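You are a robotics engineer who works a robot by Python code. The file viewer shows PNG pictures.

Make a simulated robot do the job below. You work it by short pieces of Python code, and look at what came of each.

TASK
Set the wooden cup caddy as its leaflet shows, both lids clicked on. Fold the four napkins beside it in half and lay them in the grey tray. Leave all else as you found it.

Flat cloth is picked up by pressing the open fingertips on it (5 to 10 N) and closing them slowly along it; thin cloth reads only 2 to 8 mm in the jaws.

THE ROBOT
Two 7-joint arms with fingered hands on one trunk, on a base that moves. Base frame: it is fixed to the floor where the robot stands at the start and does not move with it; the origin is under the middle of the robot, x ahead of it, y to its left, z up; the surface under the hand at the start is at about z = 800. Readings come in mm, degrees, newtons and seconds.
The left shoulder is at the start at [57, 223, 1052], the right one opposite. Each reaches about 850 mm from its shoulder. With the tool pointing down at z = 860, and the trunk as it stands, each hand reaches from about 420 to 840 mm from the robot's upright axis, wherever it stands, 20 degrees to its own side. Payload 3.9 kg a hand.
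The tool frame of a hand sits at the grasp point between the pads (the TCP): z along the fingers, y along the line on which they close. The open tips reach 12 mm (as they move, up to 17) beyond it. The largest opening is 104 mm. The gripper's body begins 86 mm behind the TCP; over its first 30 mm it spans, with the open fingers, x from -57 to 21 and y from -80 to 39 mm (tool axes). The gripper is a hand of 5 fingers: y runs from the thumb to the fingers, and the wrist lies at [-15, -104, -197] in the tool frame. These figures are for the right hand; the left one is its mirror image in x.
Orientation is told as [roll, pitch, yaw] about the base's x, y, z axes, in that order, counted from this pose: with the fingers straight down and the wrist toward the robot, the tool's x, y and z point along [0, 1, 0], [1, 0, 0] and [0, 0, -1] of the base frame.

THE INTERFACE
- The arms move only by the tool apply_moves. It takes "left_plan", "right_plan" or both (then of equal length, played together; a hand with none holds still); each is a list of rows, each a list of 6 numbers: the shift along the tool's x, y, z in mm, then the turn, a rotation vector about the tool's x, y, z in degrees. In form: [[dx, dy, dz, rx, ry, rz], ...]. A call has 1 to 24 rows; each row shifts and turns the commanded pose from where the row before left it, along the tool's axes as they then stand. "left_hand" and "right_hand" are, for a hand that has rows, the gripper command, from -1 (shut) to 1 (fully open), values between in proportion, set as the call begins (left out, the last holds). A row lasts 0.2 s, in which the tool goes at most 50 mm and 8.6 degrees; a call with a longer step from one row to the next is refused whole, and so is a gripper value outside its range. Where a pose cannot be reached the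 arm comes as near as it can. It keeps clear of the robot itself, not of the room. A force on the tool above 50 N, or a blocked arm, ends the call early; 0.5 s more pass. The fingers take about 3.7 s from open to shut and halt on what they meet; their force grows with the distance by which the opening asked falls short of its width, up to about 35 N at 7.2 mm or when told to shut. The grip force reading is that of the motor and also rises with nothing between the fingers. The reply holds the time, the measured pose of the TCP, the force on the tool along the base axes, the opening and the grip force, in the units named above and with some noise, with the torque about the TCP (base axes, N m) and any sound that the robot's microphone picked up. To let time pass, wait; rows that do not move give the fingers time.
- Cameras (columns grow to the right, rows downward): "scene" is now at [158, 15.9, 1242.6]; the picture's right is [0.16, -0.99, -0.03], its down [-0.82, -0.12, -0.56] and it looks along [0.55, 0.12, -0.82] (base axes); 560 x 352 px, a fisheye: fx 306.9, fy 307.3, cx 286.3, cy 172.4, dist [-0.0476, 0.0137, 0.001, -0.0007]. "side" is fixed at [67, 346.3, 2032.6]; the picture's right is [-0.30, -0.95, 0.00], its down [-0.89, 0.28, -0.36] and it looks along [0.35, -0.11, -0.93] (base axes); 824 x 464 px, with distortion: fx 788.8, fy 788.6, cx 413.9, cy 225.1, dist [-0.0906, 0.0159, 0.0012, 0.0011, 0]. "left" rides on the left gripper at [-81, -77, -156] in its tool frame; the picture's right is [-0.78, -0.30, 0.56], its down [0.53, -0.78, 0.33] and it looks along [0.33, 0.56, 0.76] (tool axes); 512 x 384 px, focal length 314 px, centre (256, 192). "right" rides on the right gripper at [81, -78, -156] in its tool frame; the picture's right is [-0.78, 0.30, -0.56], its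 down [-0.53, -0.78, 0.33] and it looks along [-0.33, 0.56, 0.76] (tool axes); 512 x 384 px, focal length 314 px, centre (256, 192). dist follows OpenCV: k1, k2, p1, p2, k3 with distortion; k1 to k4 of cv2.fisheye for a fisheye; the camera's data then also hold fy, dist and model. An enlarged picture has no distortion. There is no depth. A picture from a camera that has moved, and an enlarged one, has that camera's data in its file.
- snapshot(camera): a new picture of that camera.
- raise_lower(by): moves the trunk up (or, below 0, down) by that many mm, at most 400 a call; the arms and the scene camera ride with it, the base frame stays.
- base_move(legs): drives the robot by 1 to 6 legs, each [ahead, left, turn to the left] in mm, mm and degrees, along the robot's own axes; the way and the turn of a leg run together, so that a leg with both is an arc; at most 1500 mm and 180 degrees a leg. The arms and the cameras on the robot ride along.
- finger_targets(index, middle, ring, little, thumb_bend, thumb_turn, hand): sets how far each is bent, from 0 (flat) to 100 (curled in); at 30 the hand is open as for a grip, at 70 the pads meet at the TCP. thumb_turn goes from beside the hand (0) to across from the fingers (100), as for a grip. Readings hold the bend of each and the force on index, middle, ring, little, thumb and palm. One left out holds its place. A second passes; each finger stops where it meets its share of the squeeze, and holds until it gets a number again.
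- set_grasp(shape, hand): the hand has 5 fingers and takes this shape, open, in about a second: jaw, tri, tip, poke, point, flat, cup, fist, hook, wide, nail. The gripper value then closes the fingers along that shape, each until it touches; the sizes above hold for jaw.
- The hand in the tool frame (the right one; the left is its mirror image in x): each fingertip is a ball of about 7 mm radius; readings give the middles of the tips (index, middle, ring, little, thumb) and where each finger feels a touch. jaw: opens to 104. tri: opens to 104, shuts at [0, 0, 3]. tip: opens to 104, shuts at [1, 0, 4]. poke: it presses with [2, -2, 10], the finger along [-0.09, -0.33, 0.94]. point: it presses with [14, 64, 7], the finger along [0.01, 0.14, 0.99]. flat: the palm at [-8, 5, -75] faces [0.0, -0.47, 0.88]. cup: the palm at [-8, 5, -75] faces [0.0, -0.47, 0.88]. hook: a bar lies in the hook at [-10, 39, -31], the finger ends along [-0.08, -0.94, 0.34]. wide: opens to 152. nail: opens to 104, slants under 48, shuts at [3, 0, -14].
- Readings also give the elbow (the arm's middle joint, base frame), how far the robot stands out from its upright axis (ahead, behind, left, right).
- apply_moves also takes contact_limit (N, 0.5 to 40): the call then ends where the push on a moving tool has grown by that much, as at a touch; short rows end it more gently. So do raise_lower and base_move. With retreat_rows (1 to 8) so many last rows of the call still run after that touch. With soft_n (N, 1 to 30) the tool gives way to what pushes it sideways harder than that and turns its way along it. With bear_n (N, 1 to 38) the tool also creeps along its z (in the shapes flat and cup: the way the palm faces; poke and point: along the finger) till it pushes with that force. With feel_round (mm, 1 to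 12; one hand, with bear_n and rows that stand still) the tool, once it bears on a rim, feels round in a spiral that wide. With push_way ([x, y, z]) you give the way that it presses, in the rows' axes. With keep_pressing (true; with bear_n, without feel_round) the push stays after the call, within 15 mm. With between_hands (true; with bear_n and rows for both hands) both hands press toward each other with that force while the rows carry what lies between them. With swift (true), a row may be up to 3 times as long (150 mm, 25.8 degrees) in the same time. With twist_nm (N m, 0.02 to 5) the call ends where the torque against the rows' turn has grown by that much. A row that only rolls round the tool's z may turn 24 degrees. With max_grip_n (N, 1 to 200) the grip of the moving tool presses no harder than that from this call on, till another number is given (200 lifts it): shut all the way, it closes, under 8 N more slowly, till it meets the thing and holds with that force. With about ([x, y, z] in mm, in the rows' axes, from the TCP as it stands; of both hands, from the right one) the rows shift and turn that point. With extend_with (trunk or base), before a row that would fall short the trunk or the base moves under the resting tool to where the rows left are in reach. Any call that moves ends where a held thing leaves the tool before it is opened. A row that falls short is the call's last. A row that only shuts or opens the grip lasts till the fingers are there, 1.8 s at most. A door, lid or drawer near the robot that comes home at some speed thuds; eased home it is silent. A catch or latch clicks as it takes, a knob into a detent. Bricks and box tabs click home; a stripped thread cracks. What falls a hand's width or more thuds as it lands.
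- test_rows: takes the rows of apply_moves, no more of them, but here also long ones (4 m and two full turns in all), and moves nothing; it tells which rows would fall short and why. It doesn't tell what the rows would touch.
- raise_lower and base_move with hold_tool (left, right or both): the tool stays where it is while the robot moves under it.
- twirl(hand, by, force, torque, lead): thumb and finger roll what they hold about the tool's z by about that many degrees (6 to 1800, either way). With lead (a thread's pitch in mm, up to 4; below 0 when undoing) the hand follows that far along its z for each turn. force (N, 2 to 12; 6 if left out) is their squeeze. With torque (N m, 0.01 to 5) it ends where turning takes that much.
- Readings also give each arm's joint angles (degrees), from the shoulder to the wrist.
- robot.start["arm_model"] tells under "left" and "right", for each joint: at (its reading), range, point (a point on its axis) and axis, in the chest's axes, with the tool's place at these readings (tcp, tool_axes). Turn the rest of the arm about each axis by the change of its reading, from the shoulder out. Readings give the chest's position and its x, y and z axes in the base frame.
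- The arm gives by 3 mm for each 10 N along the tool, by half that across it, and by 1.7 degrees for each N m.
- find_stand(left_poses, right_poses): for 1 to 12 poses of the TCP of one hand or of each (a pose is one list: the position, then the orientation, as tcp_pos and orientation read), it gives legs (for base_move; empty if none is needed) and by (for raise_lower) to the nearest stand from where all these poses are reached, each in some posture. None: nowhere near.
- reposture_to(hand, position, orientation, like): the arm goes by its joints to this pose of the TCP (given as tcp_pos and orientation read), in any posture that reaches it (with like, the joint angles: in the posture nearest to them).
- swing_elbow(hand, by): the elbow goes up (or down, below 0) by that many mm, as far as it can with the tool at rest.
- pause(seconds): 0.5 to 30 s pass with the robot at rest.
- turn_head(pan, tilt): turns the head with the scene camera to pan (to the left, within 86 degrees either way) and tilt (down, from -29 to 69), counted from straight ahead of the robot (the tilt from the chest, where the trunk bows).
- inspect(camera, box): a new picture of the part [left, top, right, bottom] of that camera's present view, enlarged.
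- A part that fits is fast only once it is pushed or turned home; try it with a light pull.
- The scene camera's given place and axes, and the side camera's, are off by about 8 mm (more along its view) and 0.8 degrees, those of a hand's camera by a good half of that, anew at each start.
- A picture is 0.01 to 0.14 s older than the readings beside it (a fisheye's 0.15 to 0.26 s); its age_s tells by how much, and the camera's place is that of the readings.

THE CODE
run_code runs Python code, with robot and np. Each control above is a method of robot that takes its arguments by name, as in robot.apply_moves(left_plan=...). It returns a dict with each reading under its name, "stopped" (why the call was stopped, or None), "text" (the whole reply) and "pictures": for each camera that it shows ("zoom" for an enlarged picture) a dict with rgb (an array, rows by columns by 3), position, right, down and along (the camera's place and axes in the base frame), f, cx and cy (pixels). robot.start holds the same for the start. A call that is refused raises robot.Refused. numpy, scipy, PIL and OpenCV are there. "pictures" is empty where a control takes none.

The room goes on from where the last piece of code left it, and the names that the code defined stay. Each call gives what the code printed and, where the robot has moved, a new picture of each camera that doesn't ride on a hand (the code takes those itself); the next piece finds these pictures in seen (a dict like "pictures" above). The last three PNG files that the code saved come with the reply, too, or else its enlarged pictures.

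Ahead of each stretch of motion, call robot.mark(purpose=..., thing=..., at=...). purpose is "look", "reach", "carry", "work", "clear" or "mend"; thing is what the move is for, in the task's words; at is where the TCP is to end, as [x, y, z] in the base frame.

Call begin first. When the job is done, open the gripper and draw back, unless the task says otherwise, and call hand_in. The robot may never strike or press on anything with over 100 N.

Request:
begin()

```text
The code runs in /workdir/runs/start0.
time_s: 0.0
left_tcp_pos: [430.4, 262.9, 936.3]
left_orientation: [-0.1, 0.1, 0.0]
left_contact_force: [0.0, 0.0, 0.0]
left_ft_torque: [0.0, 0.0, 0.0]
left_grip_width: 103.7
left_grip_force: 0.1
left_shape: jaw
left_bend: [30.0, 30.0, 30.0, 30.0, 30.0, 97.0]
left_finger forces: [0.0, 0.0, 0.0, 0.0, 0.1, 0.0]
left_fingertips: [[-6.9, 58.0, 2.4], [11.3, 59.2, 4.1], [27.8, 59.9, -0.1], [43.2, 56.8, -19.3], [0.3, -59.0, 2.0]]
left_joint angles: [71.7, 64.9, -38.3, 133.8, 66.4, -98.0, 55.6]
left_elbow: [197.0, 514.0, 996.0]
right_tcp_pos: [432.7, -61.6, 1030.8]
right_orientation: [0.0, 0.1, -0.1]
right_contact_force: [0.0, 0.0, 0.0]
right_ft_torque: [0.0, 0.0, 0.0]
right_grip_width: 103.7
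right_grip_force: 0.1
right_shape: jaw
right_bend: [30.0, 30.0, 30.0, 30.0, 30.0, 97.0]
right_finger forces: [0.1, 0.0, 0.0, 0.1, 0.0, 0.0]
right_fingertips: [[6.0, 57.5, 3.0], [-11.1, 59.2, 3.7], [-28.0, 59.5, -0.3], [-43.3, 56.5, -19.0], [-0.3, -59.1, 1.9]]
right_joint angles: [125.8, 31.4, -82.4, 119.2, -97.0, 96.1, -93.1]
right_elbow: [316.0, -377.0, 1183.0]
trunk travel left (down, up): [-176.0, 215.0]
robot x, y, heading: [2.9, 1.6, -0.0]
stands out: [510.0, 420.0, 590.0, 440.0]
chest position: [19.2, 1.0, 1058.3]
chest axes: [[0.9862, -0.0002, -0.1658], [0.0, 1.0, -0.001], [0.1658, 0.001, 0.9862]]
head pan, tilt: [9.6, 46.2]
at 0 s; pictures: scene, side
```

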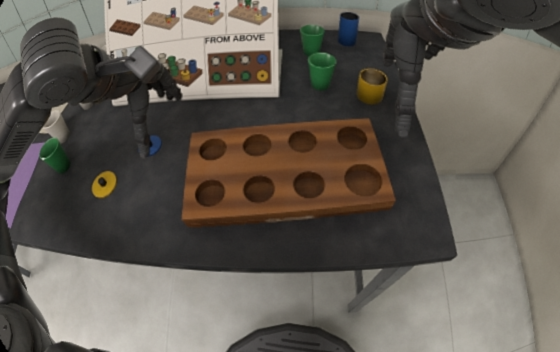

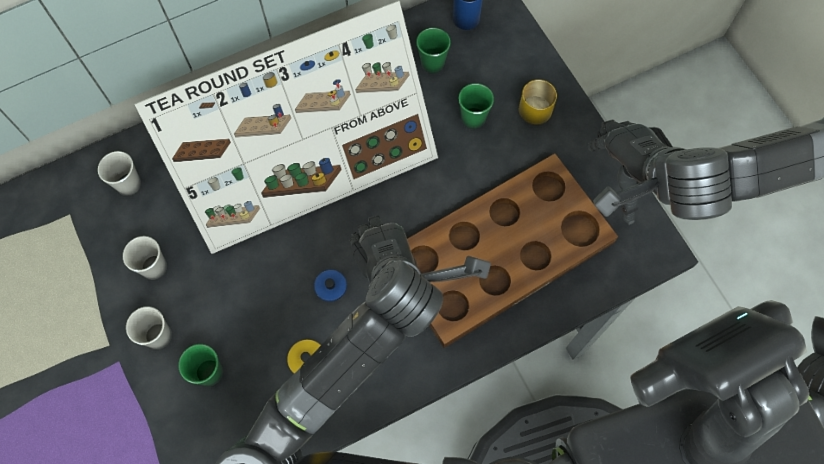

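```python
from PIL import Image
import cv2
def save(p,name,scale=1):
    im=Image.fromarray(p['rgb'] if isinstance(p,dict) else p)
    if scale!=1: im=im.resize((int(im.width*scale),int(im.height*scale)),Image.LANCZOS)
    im.save(name)
print(robot.start.keys())
for k,v in robot.start['pictures'].items():
    print(k,{a:b for a,b in v.items() if a!='rgb'})
r=robot.inspect(camera='side',box=[130,0,450,260]); save(r['pictures']['zoom'],'a.png')
print({a:b for a,b in r['pictures']['zoom'].items() if a!='rgb'}, r['pictures']['zoom']['rgb'].shape)
r=robot.inspect(camera='side',box=[320,100,450,200]); save(r['pictures']['zoom'],'b.png')
r=robot.inspect(camera='scene',box=[100,0,290,110]); save(r['pictures']['zoom'],'c.png')
print(robot.start['arm_model'])
```

```text
dict_keys(['stopped', 'text', 'time_s', 'left_tcp_pos', 'left_orientation', 'left_contact_force', 'left_ft_torque', 'left_grip_width', 'left_grip_force', 'left_shape', 'left_bend', 'left_finger forces', 'left_fingertips', 'left_joint angles', 'left_elbow', 'right_tcp_pos', 'right_orientation', 'right_contact_force', 'right_ft_torque', 'right_grip_width', 'right_grip_force', 'right_shape', 'right_bend', 'right_finger forces', 'right_fingertips', 'right_joint angles', 'right_elbow', 'trunk travel left (down, up)', 'robot x, y, heading', 'stands out', 'chest position', 'chest axes', 'head pan, tilt', 'pictures', 'arm_model'])
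scene {'position': array([ 158. ,   15.9, 1242.6]), 'right': array([ 0.1649, -0.9859, -0.0268]), 'down': array([-0.8165, -0.1212, -0.5645]), 'along': array([ 0.5533,  0.115 , -0.825 ]), 'f': 306.9, 'cx': 286.3, 'cy': 172.4, 'fy': 307.3, 'dist': array([-0.0476,  0.0137,  0.001 , -0.0007]), 'model': 'fisheye', 'age_s': 0.205}
right {'position': array([ 355.7,   19.4, 1187. ]), 'right': array([ 0.2969, -0.7765,  0.5557]), 'down': array([-0.7789, -0.5336, -0.3296]), 'along': array([ 0.5525, -0.3351, -0.7632]), 'f': 313.8, 'cx': 256.0, 'cy': 192.0, 'age_s': 0.104}
left {'position': array([ 353.3,  181.6, 1091.2]), 'right': array([-0.2981, -0.7768, -0.5548]), 'down': array([-0.7782,  0.5343, -0.33  ]), 'along': array([ 0.5528,  0.3334, -0.7637]), 'f': 313.8, 'cx': 256.0, 'cy': 192.0, 'age_s': 0.099}
side {'position': array([  67. ,  346.3, 2032.6]), 'right': array([-0.3014, -0.9535,  0.    ]), 'down': array([-0.8886,  0.2809, -0.3626]), 'along': array([ 0.3458, -0.1093, -0.9319]), 'f': 788.8, 'cx': 413.9, 'cy': 225.1, 'fy': 788.6, 'dist': array([-0.0906,  0.0159,  0.0012,  0.0011,  0.    ]), 'model': 'radial', 'age_s': 0.1}
{'position': array([  67. ,  346.3, 2032.6]), 'right': array([-0.3014, -0.9535,  0.    ]), 'down': array([-0.8886,  0.2809, -0.3626]), 'along': array([ 0.3458, -0.1093, -0.9319]), 'f': 1366.8, 'cx': 631.8, 'cy': 398.7, 'age_s': 0.1} (460, 824, 3)
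{'left': {'at': [71.68, 64.9, -38.32, 133.77, 66.36, -98.05, 55.56], 'range': [[-66.0, 170.0], [-23.0, 147.0], [-147.0, 147.0], [2.0, 144.0], [-164.0, 164.0], [-115.0, 115.0], [-172.0, 172.0]], 'point': [[38.4, 152.5, 0.6], [38.4, 222.0, 0.6], [77.9, 311.1, -12.3], [185.9, 513.5, -31.2], [229.9, 443.9, 23.4], [288.3, 275.9, 126.6], [328.2, 276.0, 88.8]], 'axis': [[0.0002, -1.0, -0.001], [0.313, -0.0009, 0.9497], [-0.4027, -0.9058, 0.1319], [0.4807, -0.3319, -0.8117], [-0.284, 0.8168, -0.5022], [-0.5672, -0.5654, -0.5988], [-0.7257, -0.0007, 0.688]], 'slides': [False, False, False, False, False, False, False], 'tcp': [424.0, 261.1, -50.6], 'tool_axes': [[-0.0003, 1.0, 0.0007], [0.9862, 0.0002, 0.1655], [0.1655, 0.0007, -0.9862]]}, 'right': {'at': [125.83, 31.43, -82.42, 119.24, -96.96, 96.15, -93.06], 'range': [[-66.0, 170.0], [-23.0, 147.0], [-147.0, 147.0], [2.0, 144.0], [-164.0, 164.0], [-115.0, 115.0], [-172.0, 172.0]], 'point': [[38.4, -154.6, 0.3], [38.4, -224.1, 0.2], [106.4, -275.4, 49.4], [271.7, -378.1, 172.2], [283.2, -282.9, 196.0], [275.0, -78.8, 219.5], [314.9, -78.7, 181.7]], 'axis': [[0.0002, -1.0, -0.001], [0.5866, 0.0009, -0.8099], [0.6912, -0.5218, 0.5], [-0.6371, -0.1133, 0.7624], [-0.04, 0.9927, 0.1142], [-0.6868, 0.0557, -0.7247], [0.7259, 0.0005, -0.6878]], 'slides': [False, False, False, False, False, False, False], 'tcp': [410.7, -63.6, 42.3], 'tool_axes': [[0.0012, 1.0, 0.002], [0.9862, -0.0016, 0.1657], [0.1657, 0.0018, -0.9862]]}}
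at 0 s; pictures: a.png, b.png, c.png
```

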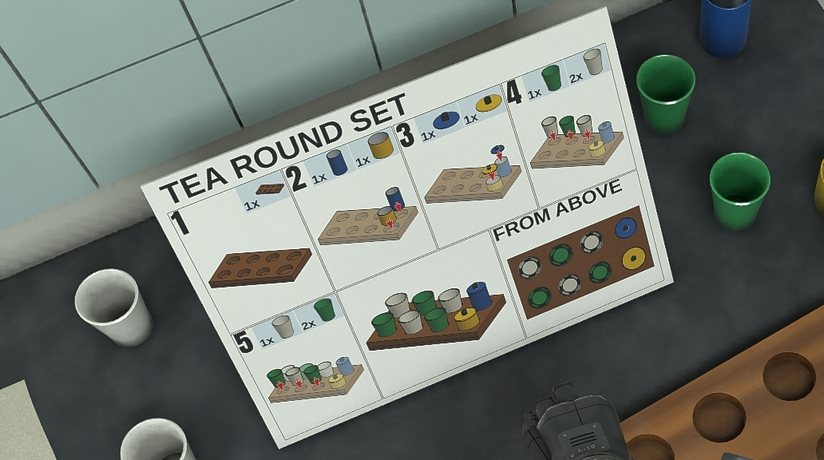

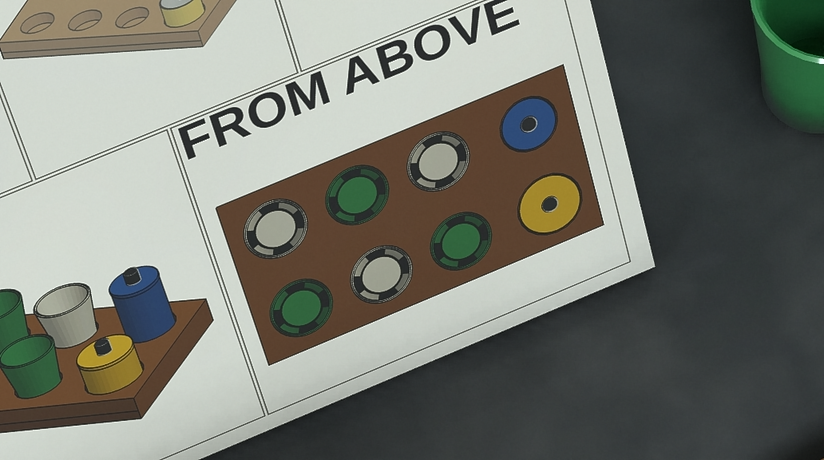

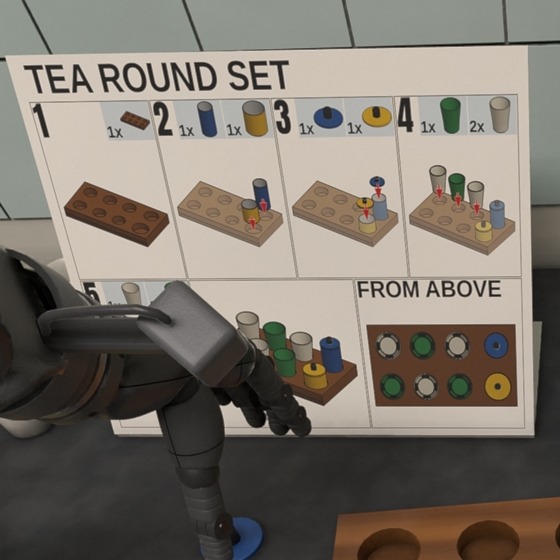

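```python
r=robot.inspect(camera='side',box=[140,60,300,170]); save(r['pictures']['zoom'],'a.png')
r=robot.inspect(camera='side',box=[280,10,420,130]); save(r['pictures']['zoom'],'b.png')
r=robot.inspect(camera='side',box=[180,145,350,250]); save(r['pictures']['zoom'],'c.png')
```

```text
at 0 s; pictures: a.png, b.png, c.png
```

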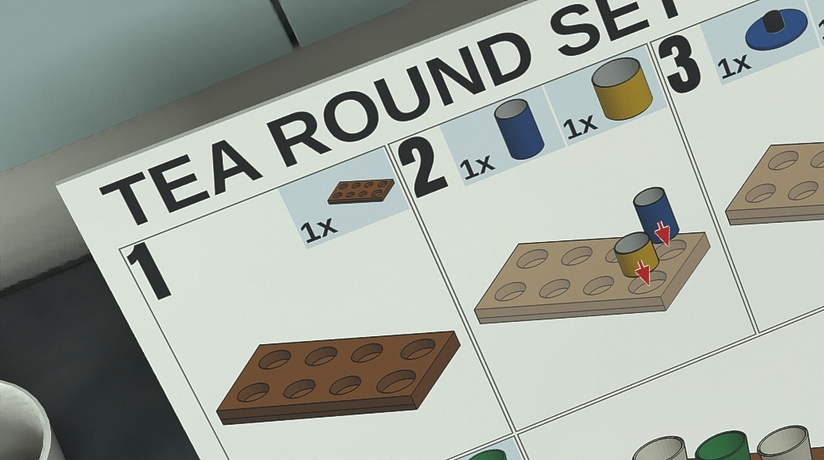

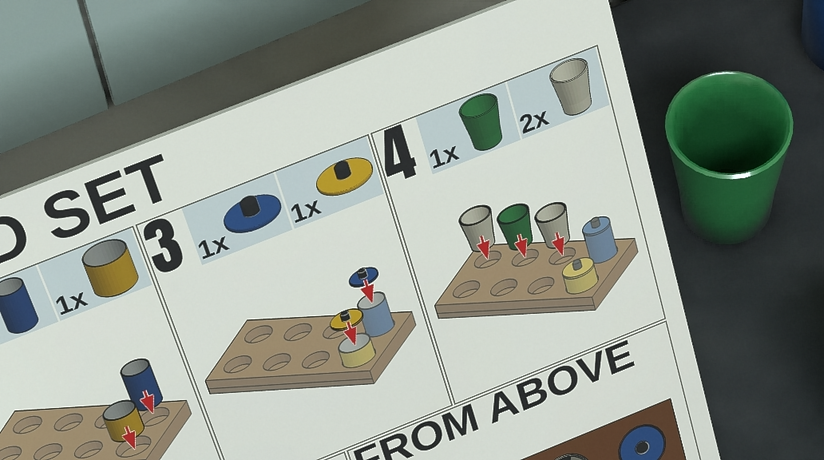

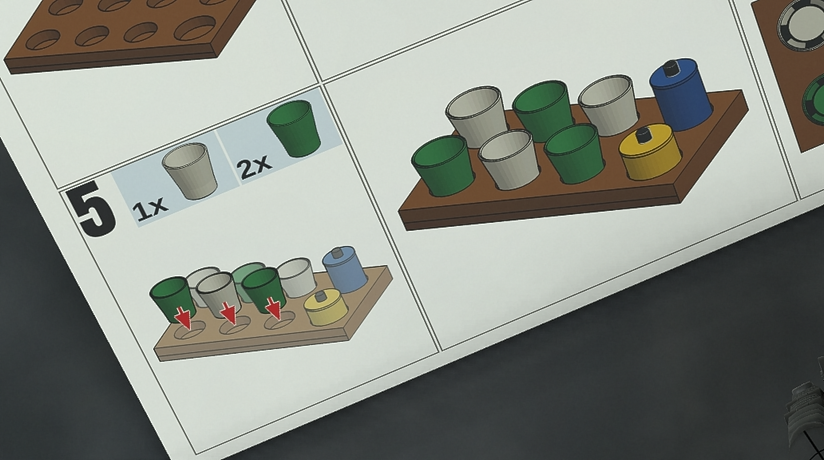

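```python
r=robot.inspect(camera='side',box=[400,0,600,140]); save(r['pictures']['zoom'],'a.png')
r=robot.inspect(camera='side',box=[90,140,380,400]); save(r['pictures']['zoom'],'b.png')
r=robot.inspect(camera='scene',box=[290,0,410,120]); save(r['pictures']['zoom'],'c.png')
```

```text
at 0 s; pictures: a.png, b.png, c.png
```

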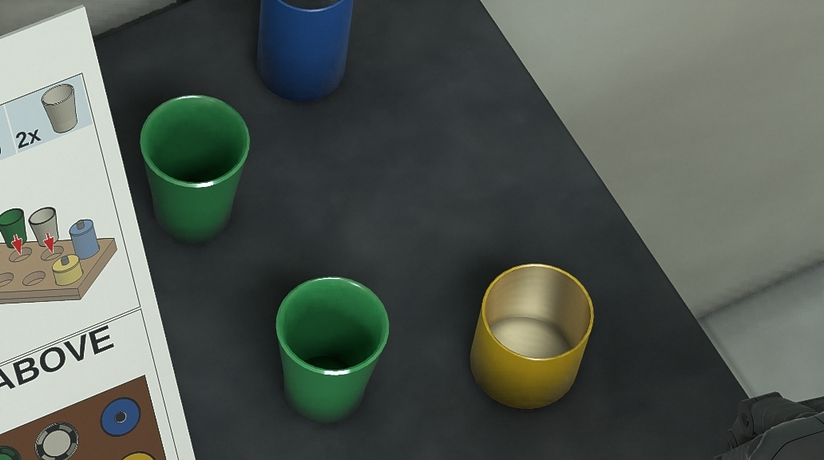

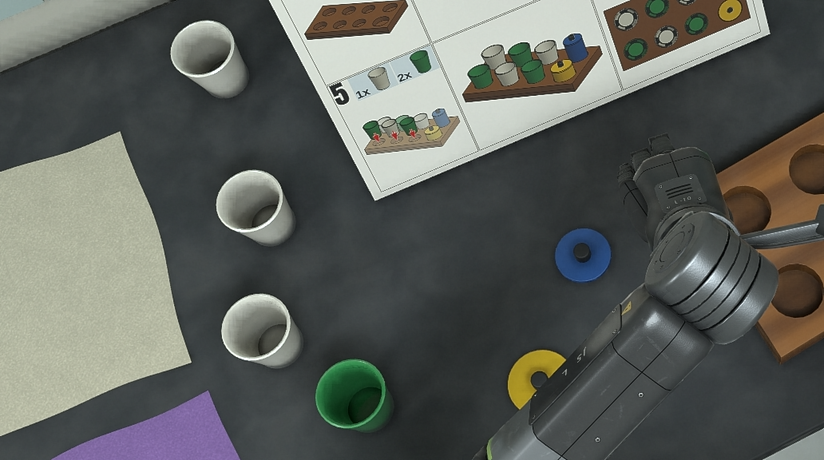

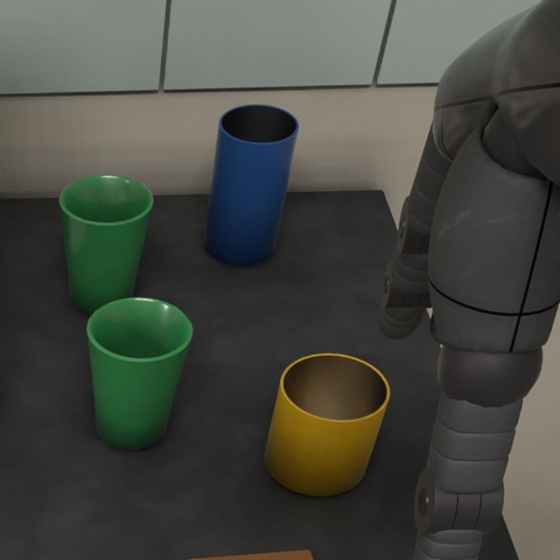

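```python
from scipy.spatial.transform import Rotation as Rot
from scipy.optimize import least_squares
np.set_printoptions(precision=1,suppress=True,linewidth=150)
def camR(c): 
    R=np.array([c['right'],c['down'],c['along']],float)
    u,s,vt=np.linalg.svd(R); return u@vt
def ray(c,uv):
    K=np.array([[c['f'],0,c['cx']],[0,c.get('fy',c['f']),c['cy']],[0,0,1.]])
    p=np.array([[uv]],float)
    m=c.get('model')
    if m=='fisheye': q=cv2.fisheye.undistortPoints(p,K,np.array(c['dist'],float))[0,0]
    elif m=='radial': q=cv2.undistortPointsIter(p,K,np.array(c['dist'],float),None,None,(3,50,1e-9))[0,0] if hasattr(cv2,'undistortPointsIter') else cv2.undistortPoints(p,K,np.array(c['dist'],float))[0,0]
    else: q=np.array([(uv[0]-c['cx'])/c['f'],(uv[1]-c['cy'])/c['f']])
    d=camR(c).T@np.array([q[0],q[1],1.]); return d/np.linalg.norm(d)
def onz(c,uv,z):
    d=ray(c,uv); o=np.array(c['position'],float); return o+d*(z-o[2])/d[2]
def proj(c,P):
    P=np.atleast_2d(np.array(P,float)); Q=(P-c['position'])@camR(c).T
    K=np.array([[c['f'],0,c['cx']],[0,c.get('fy',c['f']),c['cy']],[0,0,1.]])
    m=c.get('model')
    if m=='fisheye': return cv2.fisheye.projectPoints(Q[None],np.zeros(3),np.zeros(3),K,np.array(c['dist'],float))[0][0]
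    if m=='radial': return cv2.projectPoints(Q,np.zeros(3),np.zeros(3),K,np.array(c['dist'],float))[0][:,0]
    return np.c_[Q[:,0]/Q[:,2]*c['f']+c['cx'],Q[:,1]/Q[:,2]*c['f']+c['cy']]
def tri(*obs):
    A=np.zeros((3,3));b=np.zeros(3)
    for c,uv in obs:
        d=ray(c,uv);M=np.eye(3)-np.outer(d,d);A+=M;b+=M@c['position']
    P=np.linalg.solve(A,b)
    e=[np.linalg.norm(np.cross(P-c['position'],ray(c,uv))) for c,uv in obs]
    return P,np.array(e)
S0=robot.start['pictures']
L=robot.snapshot(camera='left')['pictures']['left']; save(L,'a.png',2)
Rr=robot.snapshot(camera='right')['pictures']['right']; save(Rr,'b.png',2)
L0=L;R0c=Rr
save(S0['scene'],'c.png',2)
for n,a,b in [('cadFL',(183,218),(444,341)),('cadFR',(394,203),(617,236)),('cadBR',(369,119),(556,154)),('leaflet BR',(279,97),(437,158)),('table FR',(457,256),(697,262)),('hole BR',(351,138),(549,186)),('hole FR',(363,180),(580,229)),('hole FL',(209,192),(453,305))]:
    print(n,*tri((S0['scene'],a),(S0['side'],b)))
```

```text
cadFL [318.8 217.9 835.1] [4.6 4.6]
cadFR [389.5 -98.6 850.5] [0.6 0.6]
cadBR [554.6 -57.3 854.2] [1.1 1.1]
leaflet BR [627.7 125.  814.3] [4. 4.]
table FR [ 308.6 -200.2  856.4] [1.2 1.2]
hole BR [504.3 -25.5 852.7] [1.3 1.3]
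hole FR [417.8 -45.6 857.7] [2.7 2.7]
hole FL [367.1 186.7 842.8] [4.7 4.7]
at 0 s; pictures: a.png, b.png, c.png
```

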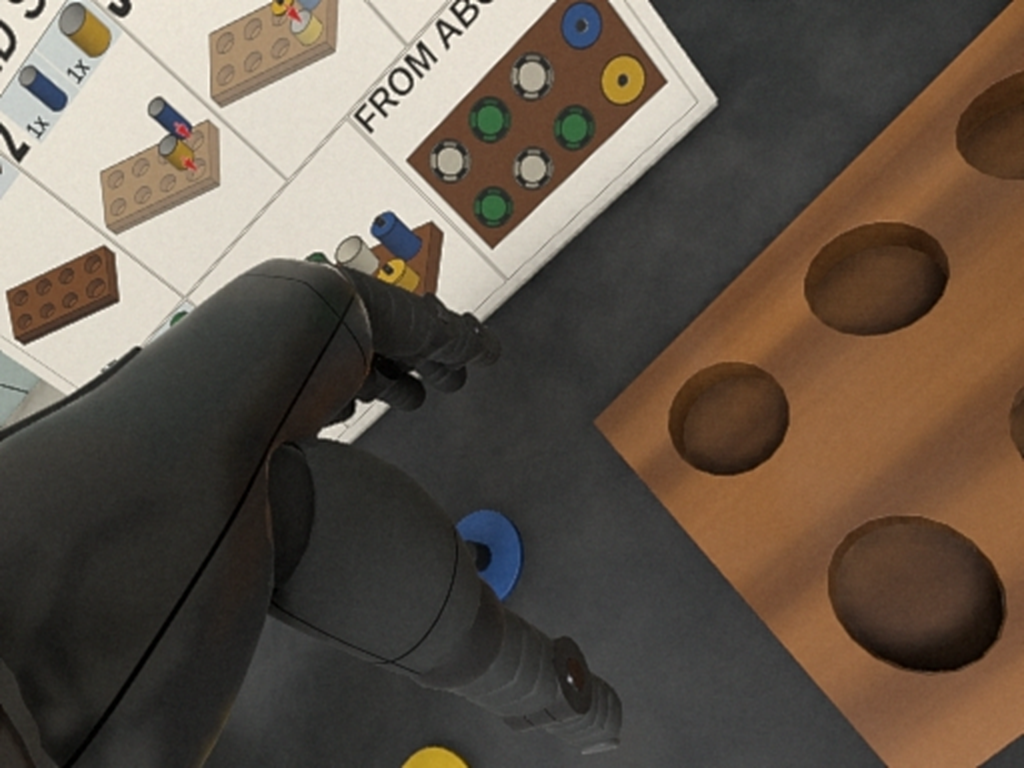

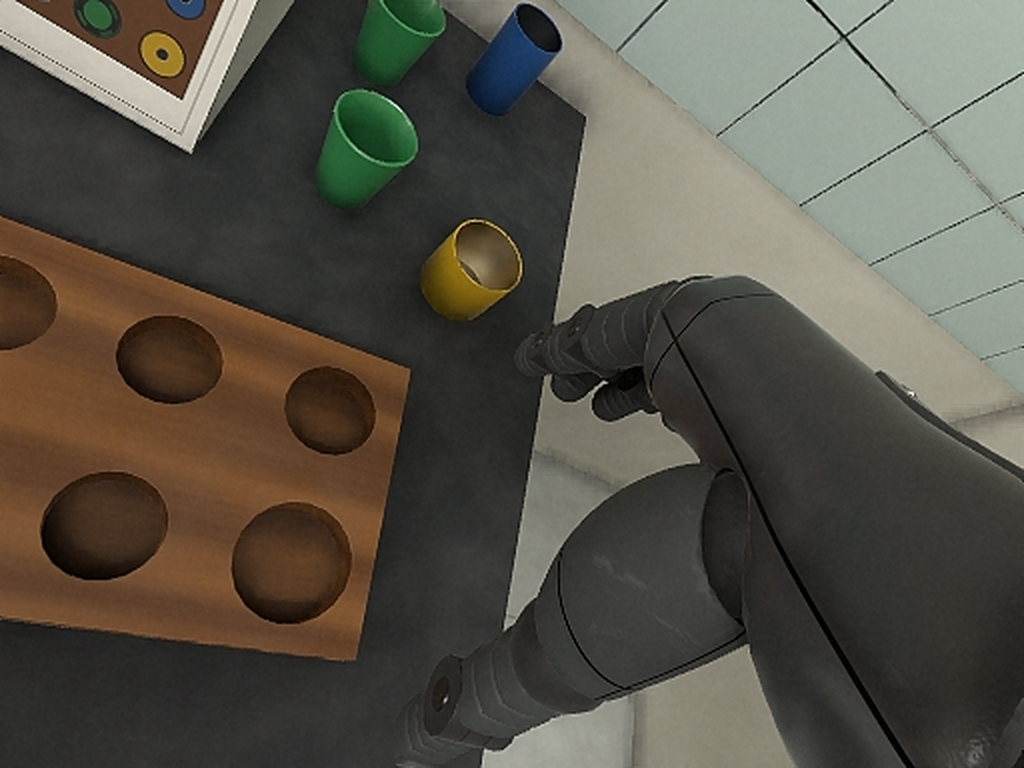

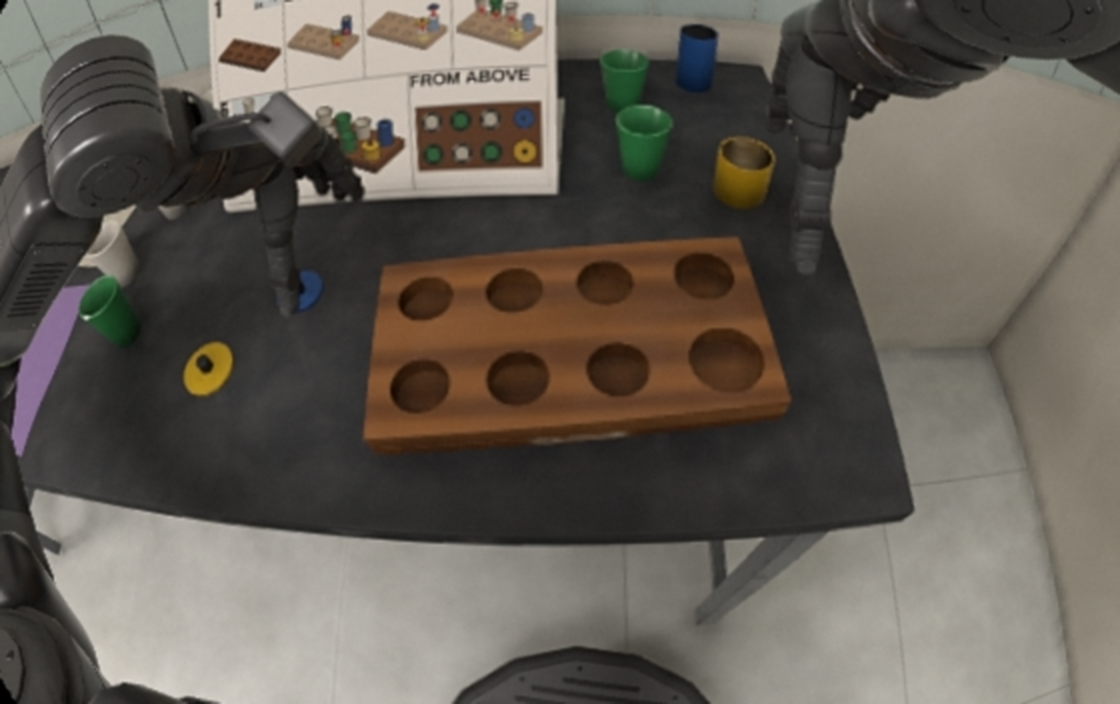

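```python
def insp(cam,box):
    z=robot.inspect(camera=cam,box=[int(b) for b in box])['pictures']['zoom']; z=dict(z); z['cam']=cam; return z
Z={}
Z['side_cad']=insp('side',[400,145,630,350])
Z['scene_cadL']=insp('scene',[175,115,295,235])
Z['scene_cadR']=insp('scene',[280,105,400,225])
Z['right_cad']=insp('right',[0,100,240,340])
Z['left_cad']=insp('left',[272,60,512,384])
for k,z in Z.items(): print(k,z['rgb'].shape,z['f'],z['cx'],z['cy'],z['position'],np.round(z['along'],3).tolist())
save(Z['side_cad'],'a.png');
Image.fromarray(np.hstack([Z['scene_cadL']['rgb'],Z['scene_cadR']['rgb']])).save('b.png')
save(Z['right_cad'],'c.png')
```

```text
side_cad (460, 824, 3) 1755.7 185.1 179.7 [  67.   346.3 2032.6] [0.346, -0.109, -0.932]
scene_cadL (560, 560, 3) 1339.2 520.9 267.2 [ 158.    15.9 1242.6] [0.553, 0.115, -0.825]
scene_cadR (560, 560, 3) 1333.4 27.8 315.6 [ 158.    15.9 1242.6] [0.553, 0.115, -0.825]
right_cad (384, 512, 3) 502.1 409.6 147.2 [ 355.7   19.4 1187. ] [0.552, -0.335, -0.763]
left_cad (384, 512, 3) 372.0 208.6 156.4 [ 353.3  181.6 1091.2] [0.553, 0.333, -0.764]
at 0 s; pictures: a.png, b.png, c.png
```

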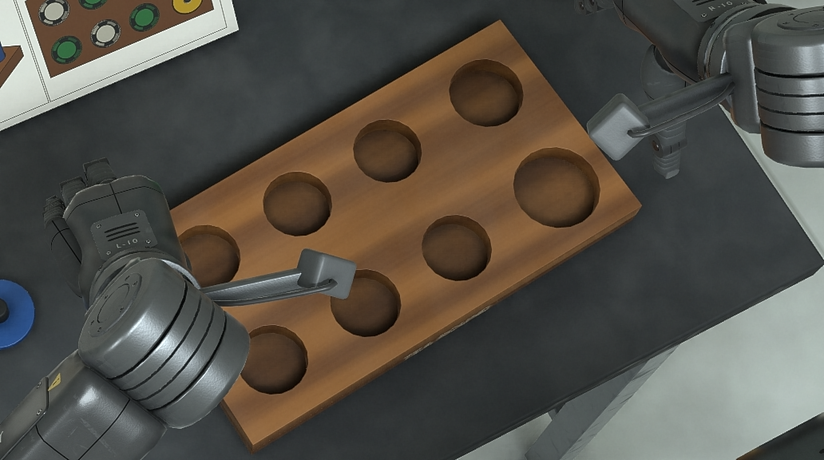

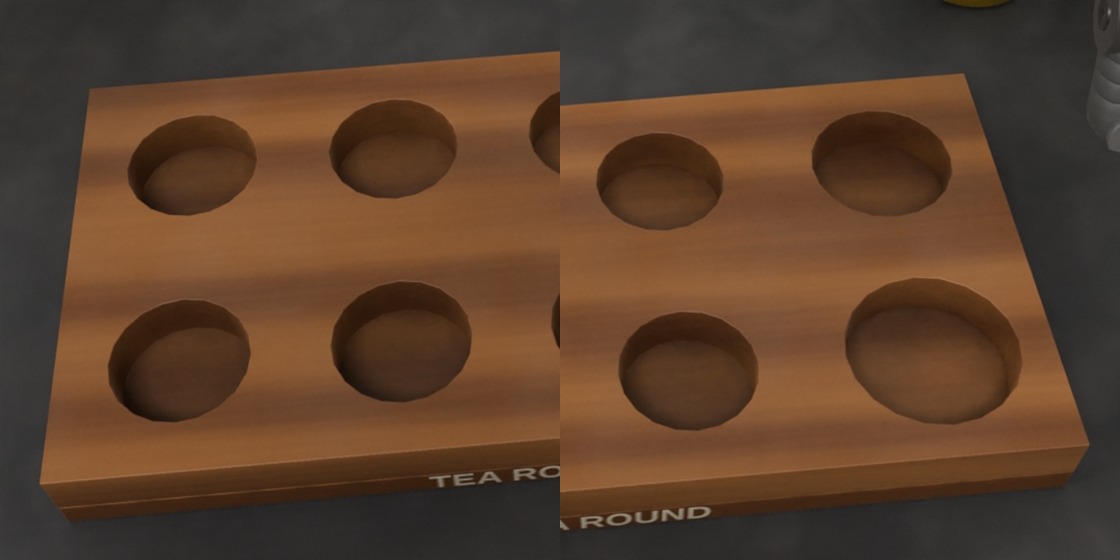

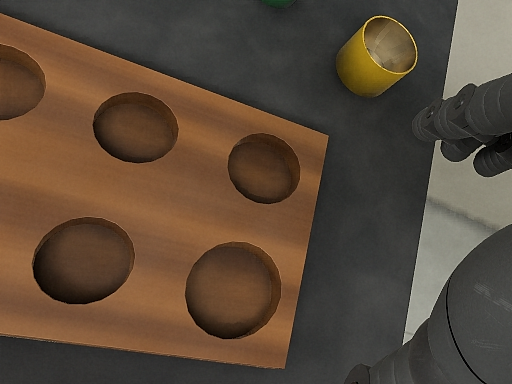

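```python
from scipy.ndimage import map_coordinates, gaussian_filter
from PIL import ImageDraw
def ell_edges(z,cen,ax,ang=0,n=72,w=7,iters=3,mode='dark_in'):
    # refine an ellipse in the picture; returns edge points
    g=gaussian_filter(z['rgb'].astype(float),(0.8,0.8,0))
    cen=np.array(cen,float); a,b=ax; pts=None
    for it in range(iters):
        t=np.linspace(0,2*np.pi,n,endpoint=False); ca,sa=np.cos(np.radians(ang)),np.sin(np.radians(ang))
        M=np.array([[ca,-sa],[sa,ca]])
        P=np.c_[a*np.cos(t),b*np.sin(t)]@M.T+cen
        N=np.c_[np.cos(t)/a,np.sin(t)/b]@M.T; N/=np.linalg.norm(N,axis=1)[:,None]
        s=np.arange(-w,w+.01,.25); pts=[]
        for p,nn in zip(P,N):
            q=p+s[:,None]*nn
            if q.min()<1 or q[:,0].max()>g.shape[1]-2 or q[:,1].max()>g.shape[0]-2: continue
            v=map_coordinates(g[...,0],[q[:,1],q[:,0]],order=1); d=np.gradient(v)
            i=np.argmax(d)
            if d[i]>0.5: pts.append(q[i])
        pts=np.array(pts,np.float32)
        keep=np.ones(len(pts),bool)
        for k in range(4):
            (cx,cy),(A,B),an=cv2.fitEllipse(pts[keep])
            ca,sa=np.cos(np.radians(an)),np.sin(np.radians(an)); M2=np.array([[ca,-sa],[sa,ca]])
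            u=(pts-[cx,cy])@M2; e=(np.hypot(u[:,0]/(A/2),u[:,1]/(B/2))-1)*min(A,B)/2
            keep=np.abs(e)<max(0.8,2*np.median(np.abs(e)))
        cen=np.array([cx,cy]);a,b,ang=A/2,B/2,an; w=max(2.5,w/2)
    return pts[keep],(cen,a,b,ang)
guess={'side_cad':{'B4':((486,93),(36,33)),'B3':((387,151),(33,31)),'B2':((297,204),(34,32)),'F4':((556,187),(43,40)),'F3':((456,248),(34,33))},
'scene_cadL':{'B1':((192,165),(65,49),-10),'B2':((393,149),(63,49)),'F1':((179,360),(72,60),-20),'F2':((401,341),(70,60))},
'scene_cadR':{'B3':((100,181),(63,48)),'B4':((321,163),(70,52),5),'F3':((129,371),(69,59)),'F4':((373,350),(89,71),14)},
'right_cad':{'B3':((135,127),(43,35),10),'B4':((264,168),(37,34),40),'F3':((84,260),(51,43),-15),'F4':((233,290),(48,48))}}
L0=dict(L0);L0['cam']='left'; Z['L0']=L0
guess['L0']={'B1':((364,209),(31,28),-20),'B2':((438,139),(36,27),-15),'F1':((458,296),(45,37),25)}
EDG=[]
ims=[]
for k,gs in guess.items():
    im=Image.fromarray(Z[k]['rgb']); d=ImageDraw.Draw(im)
    for h,g_ in gs.items():
        pts,e=ell_edges(Z[k],g_[0],g_[1],g_[2] if len(g_)>2 else 0,w=6 if k!='L0' else 3)
        EDG.append((k,h,pts)); print(k,h,len(pts),e[0],round(e[1],1),round(e[2],1))
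        for p in pts: d.point(tuple(p),fill=(0,255,0))
    ims.append(im)
ims[0].save('a.png'); Image.fromarray(np.hstack([np.array(ims[1]),np.array(ims[2])])).save('b.png'); Image.fromarray(np.hstack([np.array(ims[3]),np.array(ims[4])])).save('c.png')
```

```text
side_cad B4 72 [485.7  92.6] 33.3 37.2
side_cad B3 72 [386.9 150.6] 31.3 34.3
side_cad B2 72 [296.9 203.5] 32.1 34.5
side_cad F4 71 [556.2 187.2] 39.4 43.8
side_cad F3 72 [456.2 247.5] 32.4 35.2
scene_cadL B1 72 [192.  165.1] 48.4 65.4
scene_cadL B2 72 [393.  148.7] 49.0 63.8
scene_cadL F1 72 [178.8 360.6] 58.5 73.0
scene_cadL F2 72 [401.1 341.5] 59.8 70.6
scene_cadR B3 71 [ 99.5 181.3] 48.5 63.2
scene_cadR B4 72 [321.1 163.4] 51.8 70.3
scene_cadR F3 72 [128.1 370.7] 59.1 69.9
scene_cadR F4 71 [372.8 350.8] 71.3 89.8
right_cad B3 72 [135.1 127.2] 35.2 43.0
right_cad B4 72 [263.6 168.2] 34.0 37.5
right_cad F3 72 [ 82.9 260.2] 42.7 51.9
right_cad F4 72 [232.7 290. ] 47.0 49.9
L0 B1 72 [364.  208.9] 27.9 30.7
L0 B2 72 [437.9 139.1] 27.7 36.7
L0 F1 72 [457.8 296.6] 37.5 46.1
at 0 s; pictures: a.png, b.png, c.png
```

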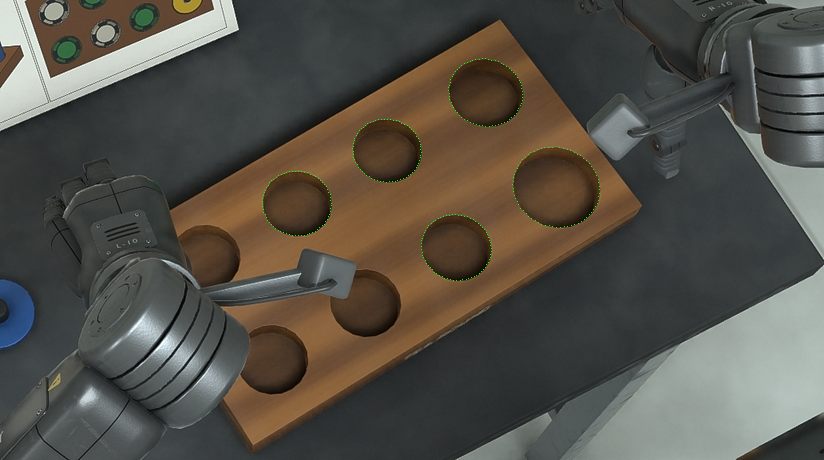

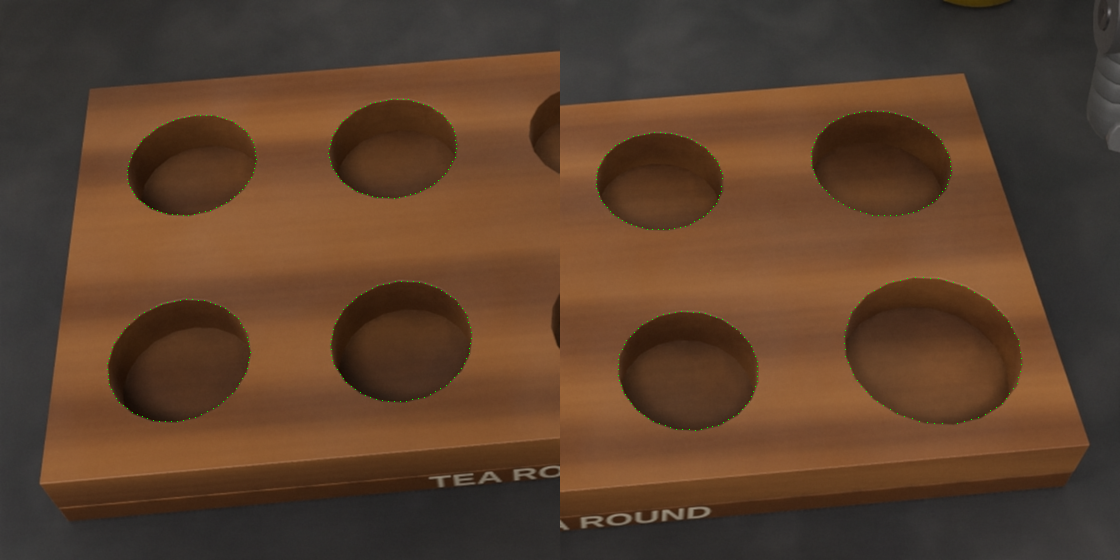

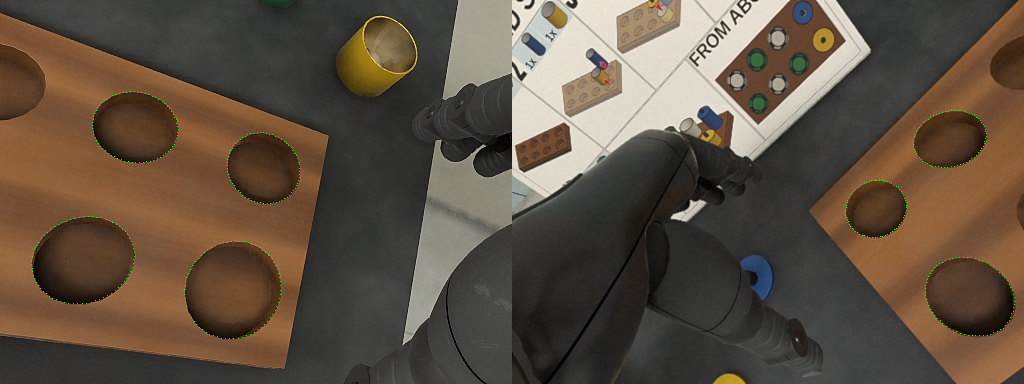

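```python
Z['side_R']=insp('side',[400,0,600,140])
Z['scene_R']=insp('scene',[290,0,410,120])
Z['right_R']=insp('right',[140,0,310,170])
Z['side_leaf']=insp('side',[320,100,450,200])
Z['scene_leaf']=insp('scene',[195,25,295,110])
Z['right_leaf']=insp('right',[0,0,130,97])
Z['left_leaf']=insp('left',[190,0,370,135])
def grid(z,step=50):
    im=Image.fromarray(z['rgb']); d=ImageDraw.Draw(im)
    for x in range(0,im.width,step):
        d.line([(x,0),(x,5)],fill=(255,0,0)); d.text((x+2,5),str(x),fill=(255,0,0))
    for y in range(0,im.height,step):
        d.line([(0,y),(5,y)],fill=(255,0,0)); d.text((6,y-4),str(y),fill=(255,0,0))
    return im
save(Z['right_R'],'a.png',2); save(Z['scene_leaf'],'b.png',1)
Image.fromarray(np.hstack([Z['right_leaf']['rgb'],Z['left_leaf']['rgb']])).save('c.png')
```

```text
at 0 s; pictures: a.png, b.png, c.png
```

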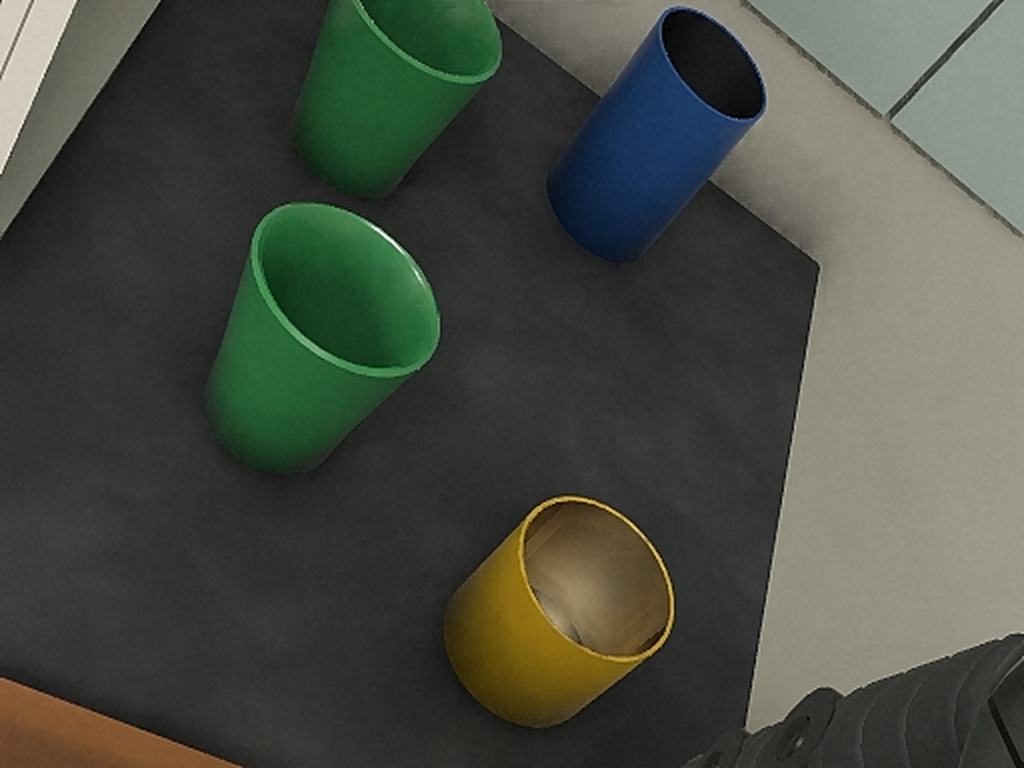

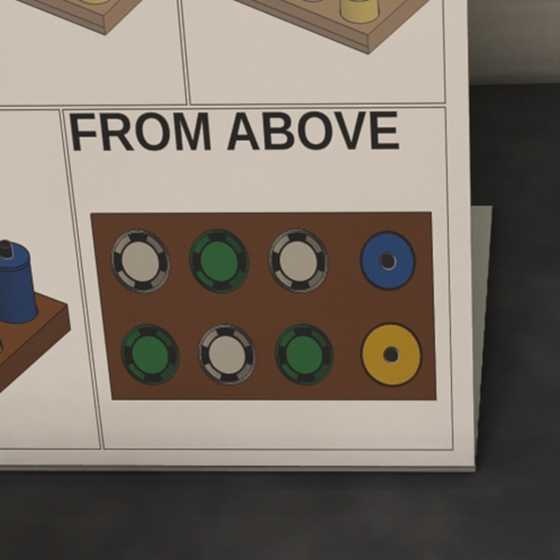

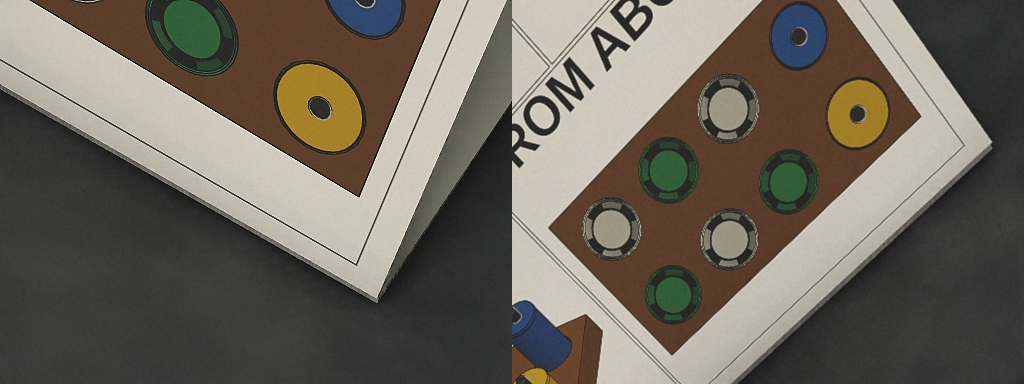

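```python
CAMS=['scene','side','left','right']
CORR={k:np.zeros(6) for k in CAMS}
def fix(z,corr=None,cam=None):
    cam=cam or z['cam']; c=(corr or CORR)[cam]
    R=camR(z); o=dict(z)
    o['position']=np.array(z['position'])+R.T@c[:3]
    R2=Rot.from_rotvec(np.radians(c[3:])).as_matrix()@R
    o['right'],o['down'],o['along']=R2; o['cam']=cam
    return o
def onz_many(c,UV,z):
    UV=np.asarray(UV,float); q=np.c_[(UV[:,0]-c['cx'])/c['f'],(UV[:,1]-c['cy'])/c['f'],np.ones(len(UV))]@camR(c)
    o=np.array(c['position']); t=(z-o[2])/q[:,2]; return o+q*t[:,None],t
PTS={'yk':[('side_leaf',(549,204)),('scene_leaf',(390.5,354.5)),('right_leaf',(320,107)),('left_leaf',(345.5,113.5))],
'dBR':[('side_leaf',(603,225)),('scene_leaf',(437,400)),('right_leaf',(360,197)),('left_leaf',(409,117))],
'dTL':[('side_leaf',(216,207)),('scene_leaf',(91,213)),('left_leaf',(36,228))],
'dBL':[('side_leaf',(269,365)),('scene_leaf',(112,399)),('left_leaf',(160,355))],
'fBR':[('side_leaf',(630,262)),('scene_leaf',(453,450)),('right_leaf',(357,265)),('left_leaf',(453,145))],
'cBR':[('side_cad',(500,20)),('scene_cadR',(404,73)),('right_cad',(328,136))],
'cFR':[('side_cad',(641.5,206)),('scene_cadR',(529,444)),('right_cad',(286,368))],
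'cFL':[('side_cad',(252,445)),('scene_cadL',(40,483))],
'cBL':[('scene_cadL',(90,89)),('L0',(297,211))],
'tBR':[('scene_R',(383,190)),('right_R',(410,133))]}
HN=['B1','B2','B3','B4','F1','F2','F3','F4']
pn=list(PTS)
P0=np.array([tri(*[(Z[k],uv) for k,uv in PTS[n]])[0] for n in pn])
H0=[]
for h in HN:
    k,_,pts=[e for e in EDG if e[1]==h][0]; H0.append(list(onz_many(Z[k],pts,835)[0].mean(0)[:2])+[25])
def unpack(x):
    corr={k:x[6*i:6*i+6] for i,k in enumerate(CAMS)}; zt=x[24]; H=x[25:49].reshape(8,3); P=x[49:49+3*len(pn)].reshape(-1,3); return corr,zt,H,P
SIG={'scene':[5,5,8,.5,.5,.5],'side':[5,5,10,.5,.5,.5],'left':[3,3,4,.3,.3,.3],'right':[3,3,4,.3,.3,.3]}
def res(x):
    corr,zt,H,P=unpack(x); r=[]
    F={k:fix(z,corr) for k,z in Z.items()}
    for k in CAMS: r+=list(corr[k]/SIG[k])
    for k,h,pts in EDG:
        Q,t=onz_many(F[k],pts[::3],zt); hh=H[HN.index(h)]
        r+=list((np.hypot(*(Q[:,:2]-hh[:2]).T)-hh[2])*F[k]['f']/t/1.5)
    for n,p in zip(pn,P):
        for k,uv in PTS[n]: r+=list((proj(F[k],p)[0]-uv)/1.0)
        if n[0]=='c': r.append((p[2]-zt)/0.2)
    return np.array(r)
x0=np.r_[np.zeros(24),835,np.ravel(H0),P0.ravel()]
sol=least_squares(res,x0,loss='soft_l1')
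corr,zt,H,P=unpack(sol.x)
np.set_printoptions(precision=2)
print(corr,zt); print(dict(zip(HN,H))); print(dict(zip(pn,P)))
r=res(sol.x); print(np.sqrt((r[24:]**2).mean()),np.abs(r).max(), r[-70:])
C=np.linalg.inv(sol.jac.T@sol.jac); print(np.sqrt(np.diag(C))[24:31])
```

```text
{'scene': array([ 0.7 , -0.5 , -2.01,  0.21, -0.02,  0.04]), 'side': array([ 1.21, -2.05, -0.35, -0.33,  0.11,  0.16]), 'left': array([ 0.51,  2.4 , -1.86, -0.13,  0.13, -0.19]), 'right': array([-0.18, -1.62,  2.08,  0.11, -0.2 ,  0.18])} 833.7288829800724
{'B1': array([460.3 , 208.26,  25.18]), 'B2': array([479.91, 131.34,  25.16]), 'B3': array([499.6 ,  54.31,  25.18]), 'B4': array([521.72, -32.23,  27.61]), 'F1': array([373.74, 186.02,  25.18]), 'F2': array([393.45, 109.07,  25.18]), 'F3': array([413.09,  32.02,  25.16]), 'F4': array([435.23, -54.51,  31.56])}
{'yk': array([656.79, 159.87, 847.1 ]), 'dBR': array([650.84, 140.72, 830.63]), 'dTL': array([667.74, 280.2 , 893.91]), 'dBL': array([631.77, 275.44, 831.98]), 'fBR': array([641.01, 132.82, 813.57]), 'cBR': array([575.54, -64.41, 833.75]), 'cFR': array([ 403.52, -108.71,  833.73]), 'cFL': array([319.82, 217.99, 833.71]), 'cBL': array([492.04, 262.17, 833.73]), 'tBR': array([ 990.75, -120.64,  801.8 ])}
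0.21886027958282658 1.7249512903949835 [-0.27 -0.01  0.    0.45 -0.41  0.23  0.13  0.08  0.51 -0.25 -0.12  0.09 -0.37  0.23 -0.16 -0.56 -0.37  0.24 -0.3   0.22  0.28 -0.4  -0.12 -0.
 -0.37  0.11  0.33 -0.37 -0.06  0.14  0.11  0.02 -0.09 -0.12  0.1  -0.17  0.27 -0.11 -0.28  0.23 -0.28  0.02 -0.18 -0.28 -0.17  0.57  0.65 -0.22
  0.08  0.04 -1.15  0.23  0.03 -1.72  0.15 -0.01  0.42 -0.97 -0.34  0.16 -0.07  0.08  0.15 -0.32 -0.09  0.02 -0.13  0.07  0.22  0.01]
[4.66 3.23 2.63 0.27 3.31 2.42 0.27]
at 0 s; pictures: none, as the robot has not moved
```

```python
CORR.update(corr); HOLE=dict(zip(HN,H)); ZT=zt
def mask(z,col):
    hsv=cv2.cvtColor(cv2.GaussianBlur(z['rgb'],(3,3),0.7),cv2.COLOR_RGB2HSV).astype(int); h,s,v=hsv[...,0],hsv[...,1],hsv[...,2]
    if col=='green': m=(h>50)&(h<90)&(s>75)&(v>15)
    if col=='yellow': m=(h>17)&(h<35)&(s>150)&(v>35)
    if col=='blue': m=(h>98)&(h<125)&(s>110)&(v>20)
    if col=='white': m=(s<50)&(v>85)
    return m.astype(np.uint8)
def outline(z,col,P):
    m=mask(z,col); m=cv2.morphologyEx(m,cv2.MORPH_CLOSE,np.ones((3,3),np.uint8))
    cs,_=cv2.findContours(m,cv2.RETR_EXTERNAL,cv2.CHAIN_APPROX_NONE)
    uv=proj(fix(z),P)[0]
    cs=[c for c in cs if len(c)>40]
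    c=max(cs,key=lambda c:cv2.pointPolygonTest(cv2.convexHull(c),(float(uv[0]),float(uv[1])),True))
    p=c[:,0].astype(float); Hh,W=m.shape
    return p[(p[:,0]>1)&(p[:,1]>1)&(p[:,0]<W-2)&(p[:,1]<Hh-2)]
TT=np.linspace(0,2*np.pi,90,endpoint=False)
def circ(x,y,z,r): return np.c_[x+r*np.cos(TT),y+r*np.sin(TT),np.full(len(TT),z)]
def hull_d(uv,pts):
    from scipy.spatial import ConvexHull
    eq=ConvexHull(uv).equations
    return (pts@eq[:,:2].T+eq[:,2]).max(1)
def frus(p): return np.vstack([circ(p[0],p[1],p[2],p[4]),circ(p[0],p[1],p[3],p[5])])
def fit_frus(obs,p0,free):
    p0=np.array(p0,float); fz=[(fix(z),pts[::max(1,len(pts)//120)]) for z,pts in obs]
    def f(x):
        p=p0.copy();p[free]=x
        return np.concatenate([hull_d(proj(c,frus(p)),pts)+0.4 for c,pts in fz])
    s=least_squares(f,p0[free],loss='soft_l1',diff_step=1e-4); s=least_squares(f,s.x,loss='cauchy',diff_step=1e-4)
    p=p0.copy();p[free]=s.x; return p,np.median(np.abs(s.fun))
def overlay(z,sets,scale=1):
    im=Image.fromarray(z['rgb']); 
    if scale!=1: im=im.resize((im.width*scale,im.height*scale),Image.LANCZOS)
    d=ImageDraw.Draw(im); c=fix(z)
    for P in sets:
        for u in proj(c,P): d.point(tuple((u+.5)*scale-.5),fill=(255,0,255))
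    return im
OBJ={}
for n,col,uv,h,r in [('Y','yellow',(318,460),60,30),('B','blue',(243,245),90,26),('G1','green',(132,425),80,25),('G2','green',(103,295),80,25)]:
    b=onz(fix(Z['scene_R']),uv,801)
    obs=[(Z[k],outline(Z[k],col,b+[0,0,h/3])) for k in ['scene_R','side_R','right_R']]
    if n=='G2': obs=obs[1:]
    p,e=fit_frus(obs,[b[0],b[1],801,801+h,r,r+3],[0,1,2,3,4,5]); OBJ[n]=p; print(n,p,e)
for k,f in [('scene_R','a.png'),('side_R','b.png'),('right_R','c.png')]: overlay(Z[k],[frus(p) for p in OBJ.values()]).save(f)
```

```text
Y [679.17 -71.87 802.54 856.23  27.1   30.01] 1.0282866163230153
B [903.07 -17.67 803.07 886.35  24.24  23.85] 0.8657134138479137
G1 [696.94  39.01 801.82 871.73  19.26  30.26] 0.7036842913860027
G2 [826.61  72.95 802.55 873.81  19.07  30.38] 0.45894697813540974
at 0 s; pictures: a.png, b.png, c.png
```

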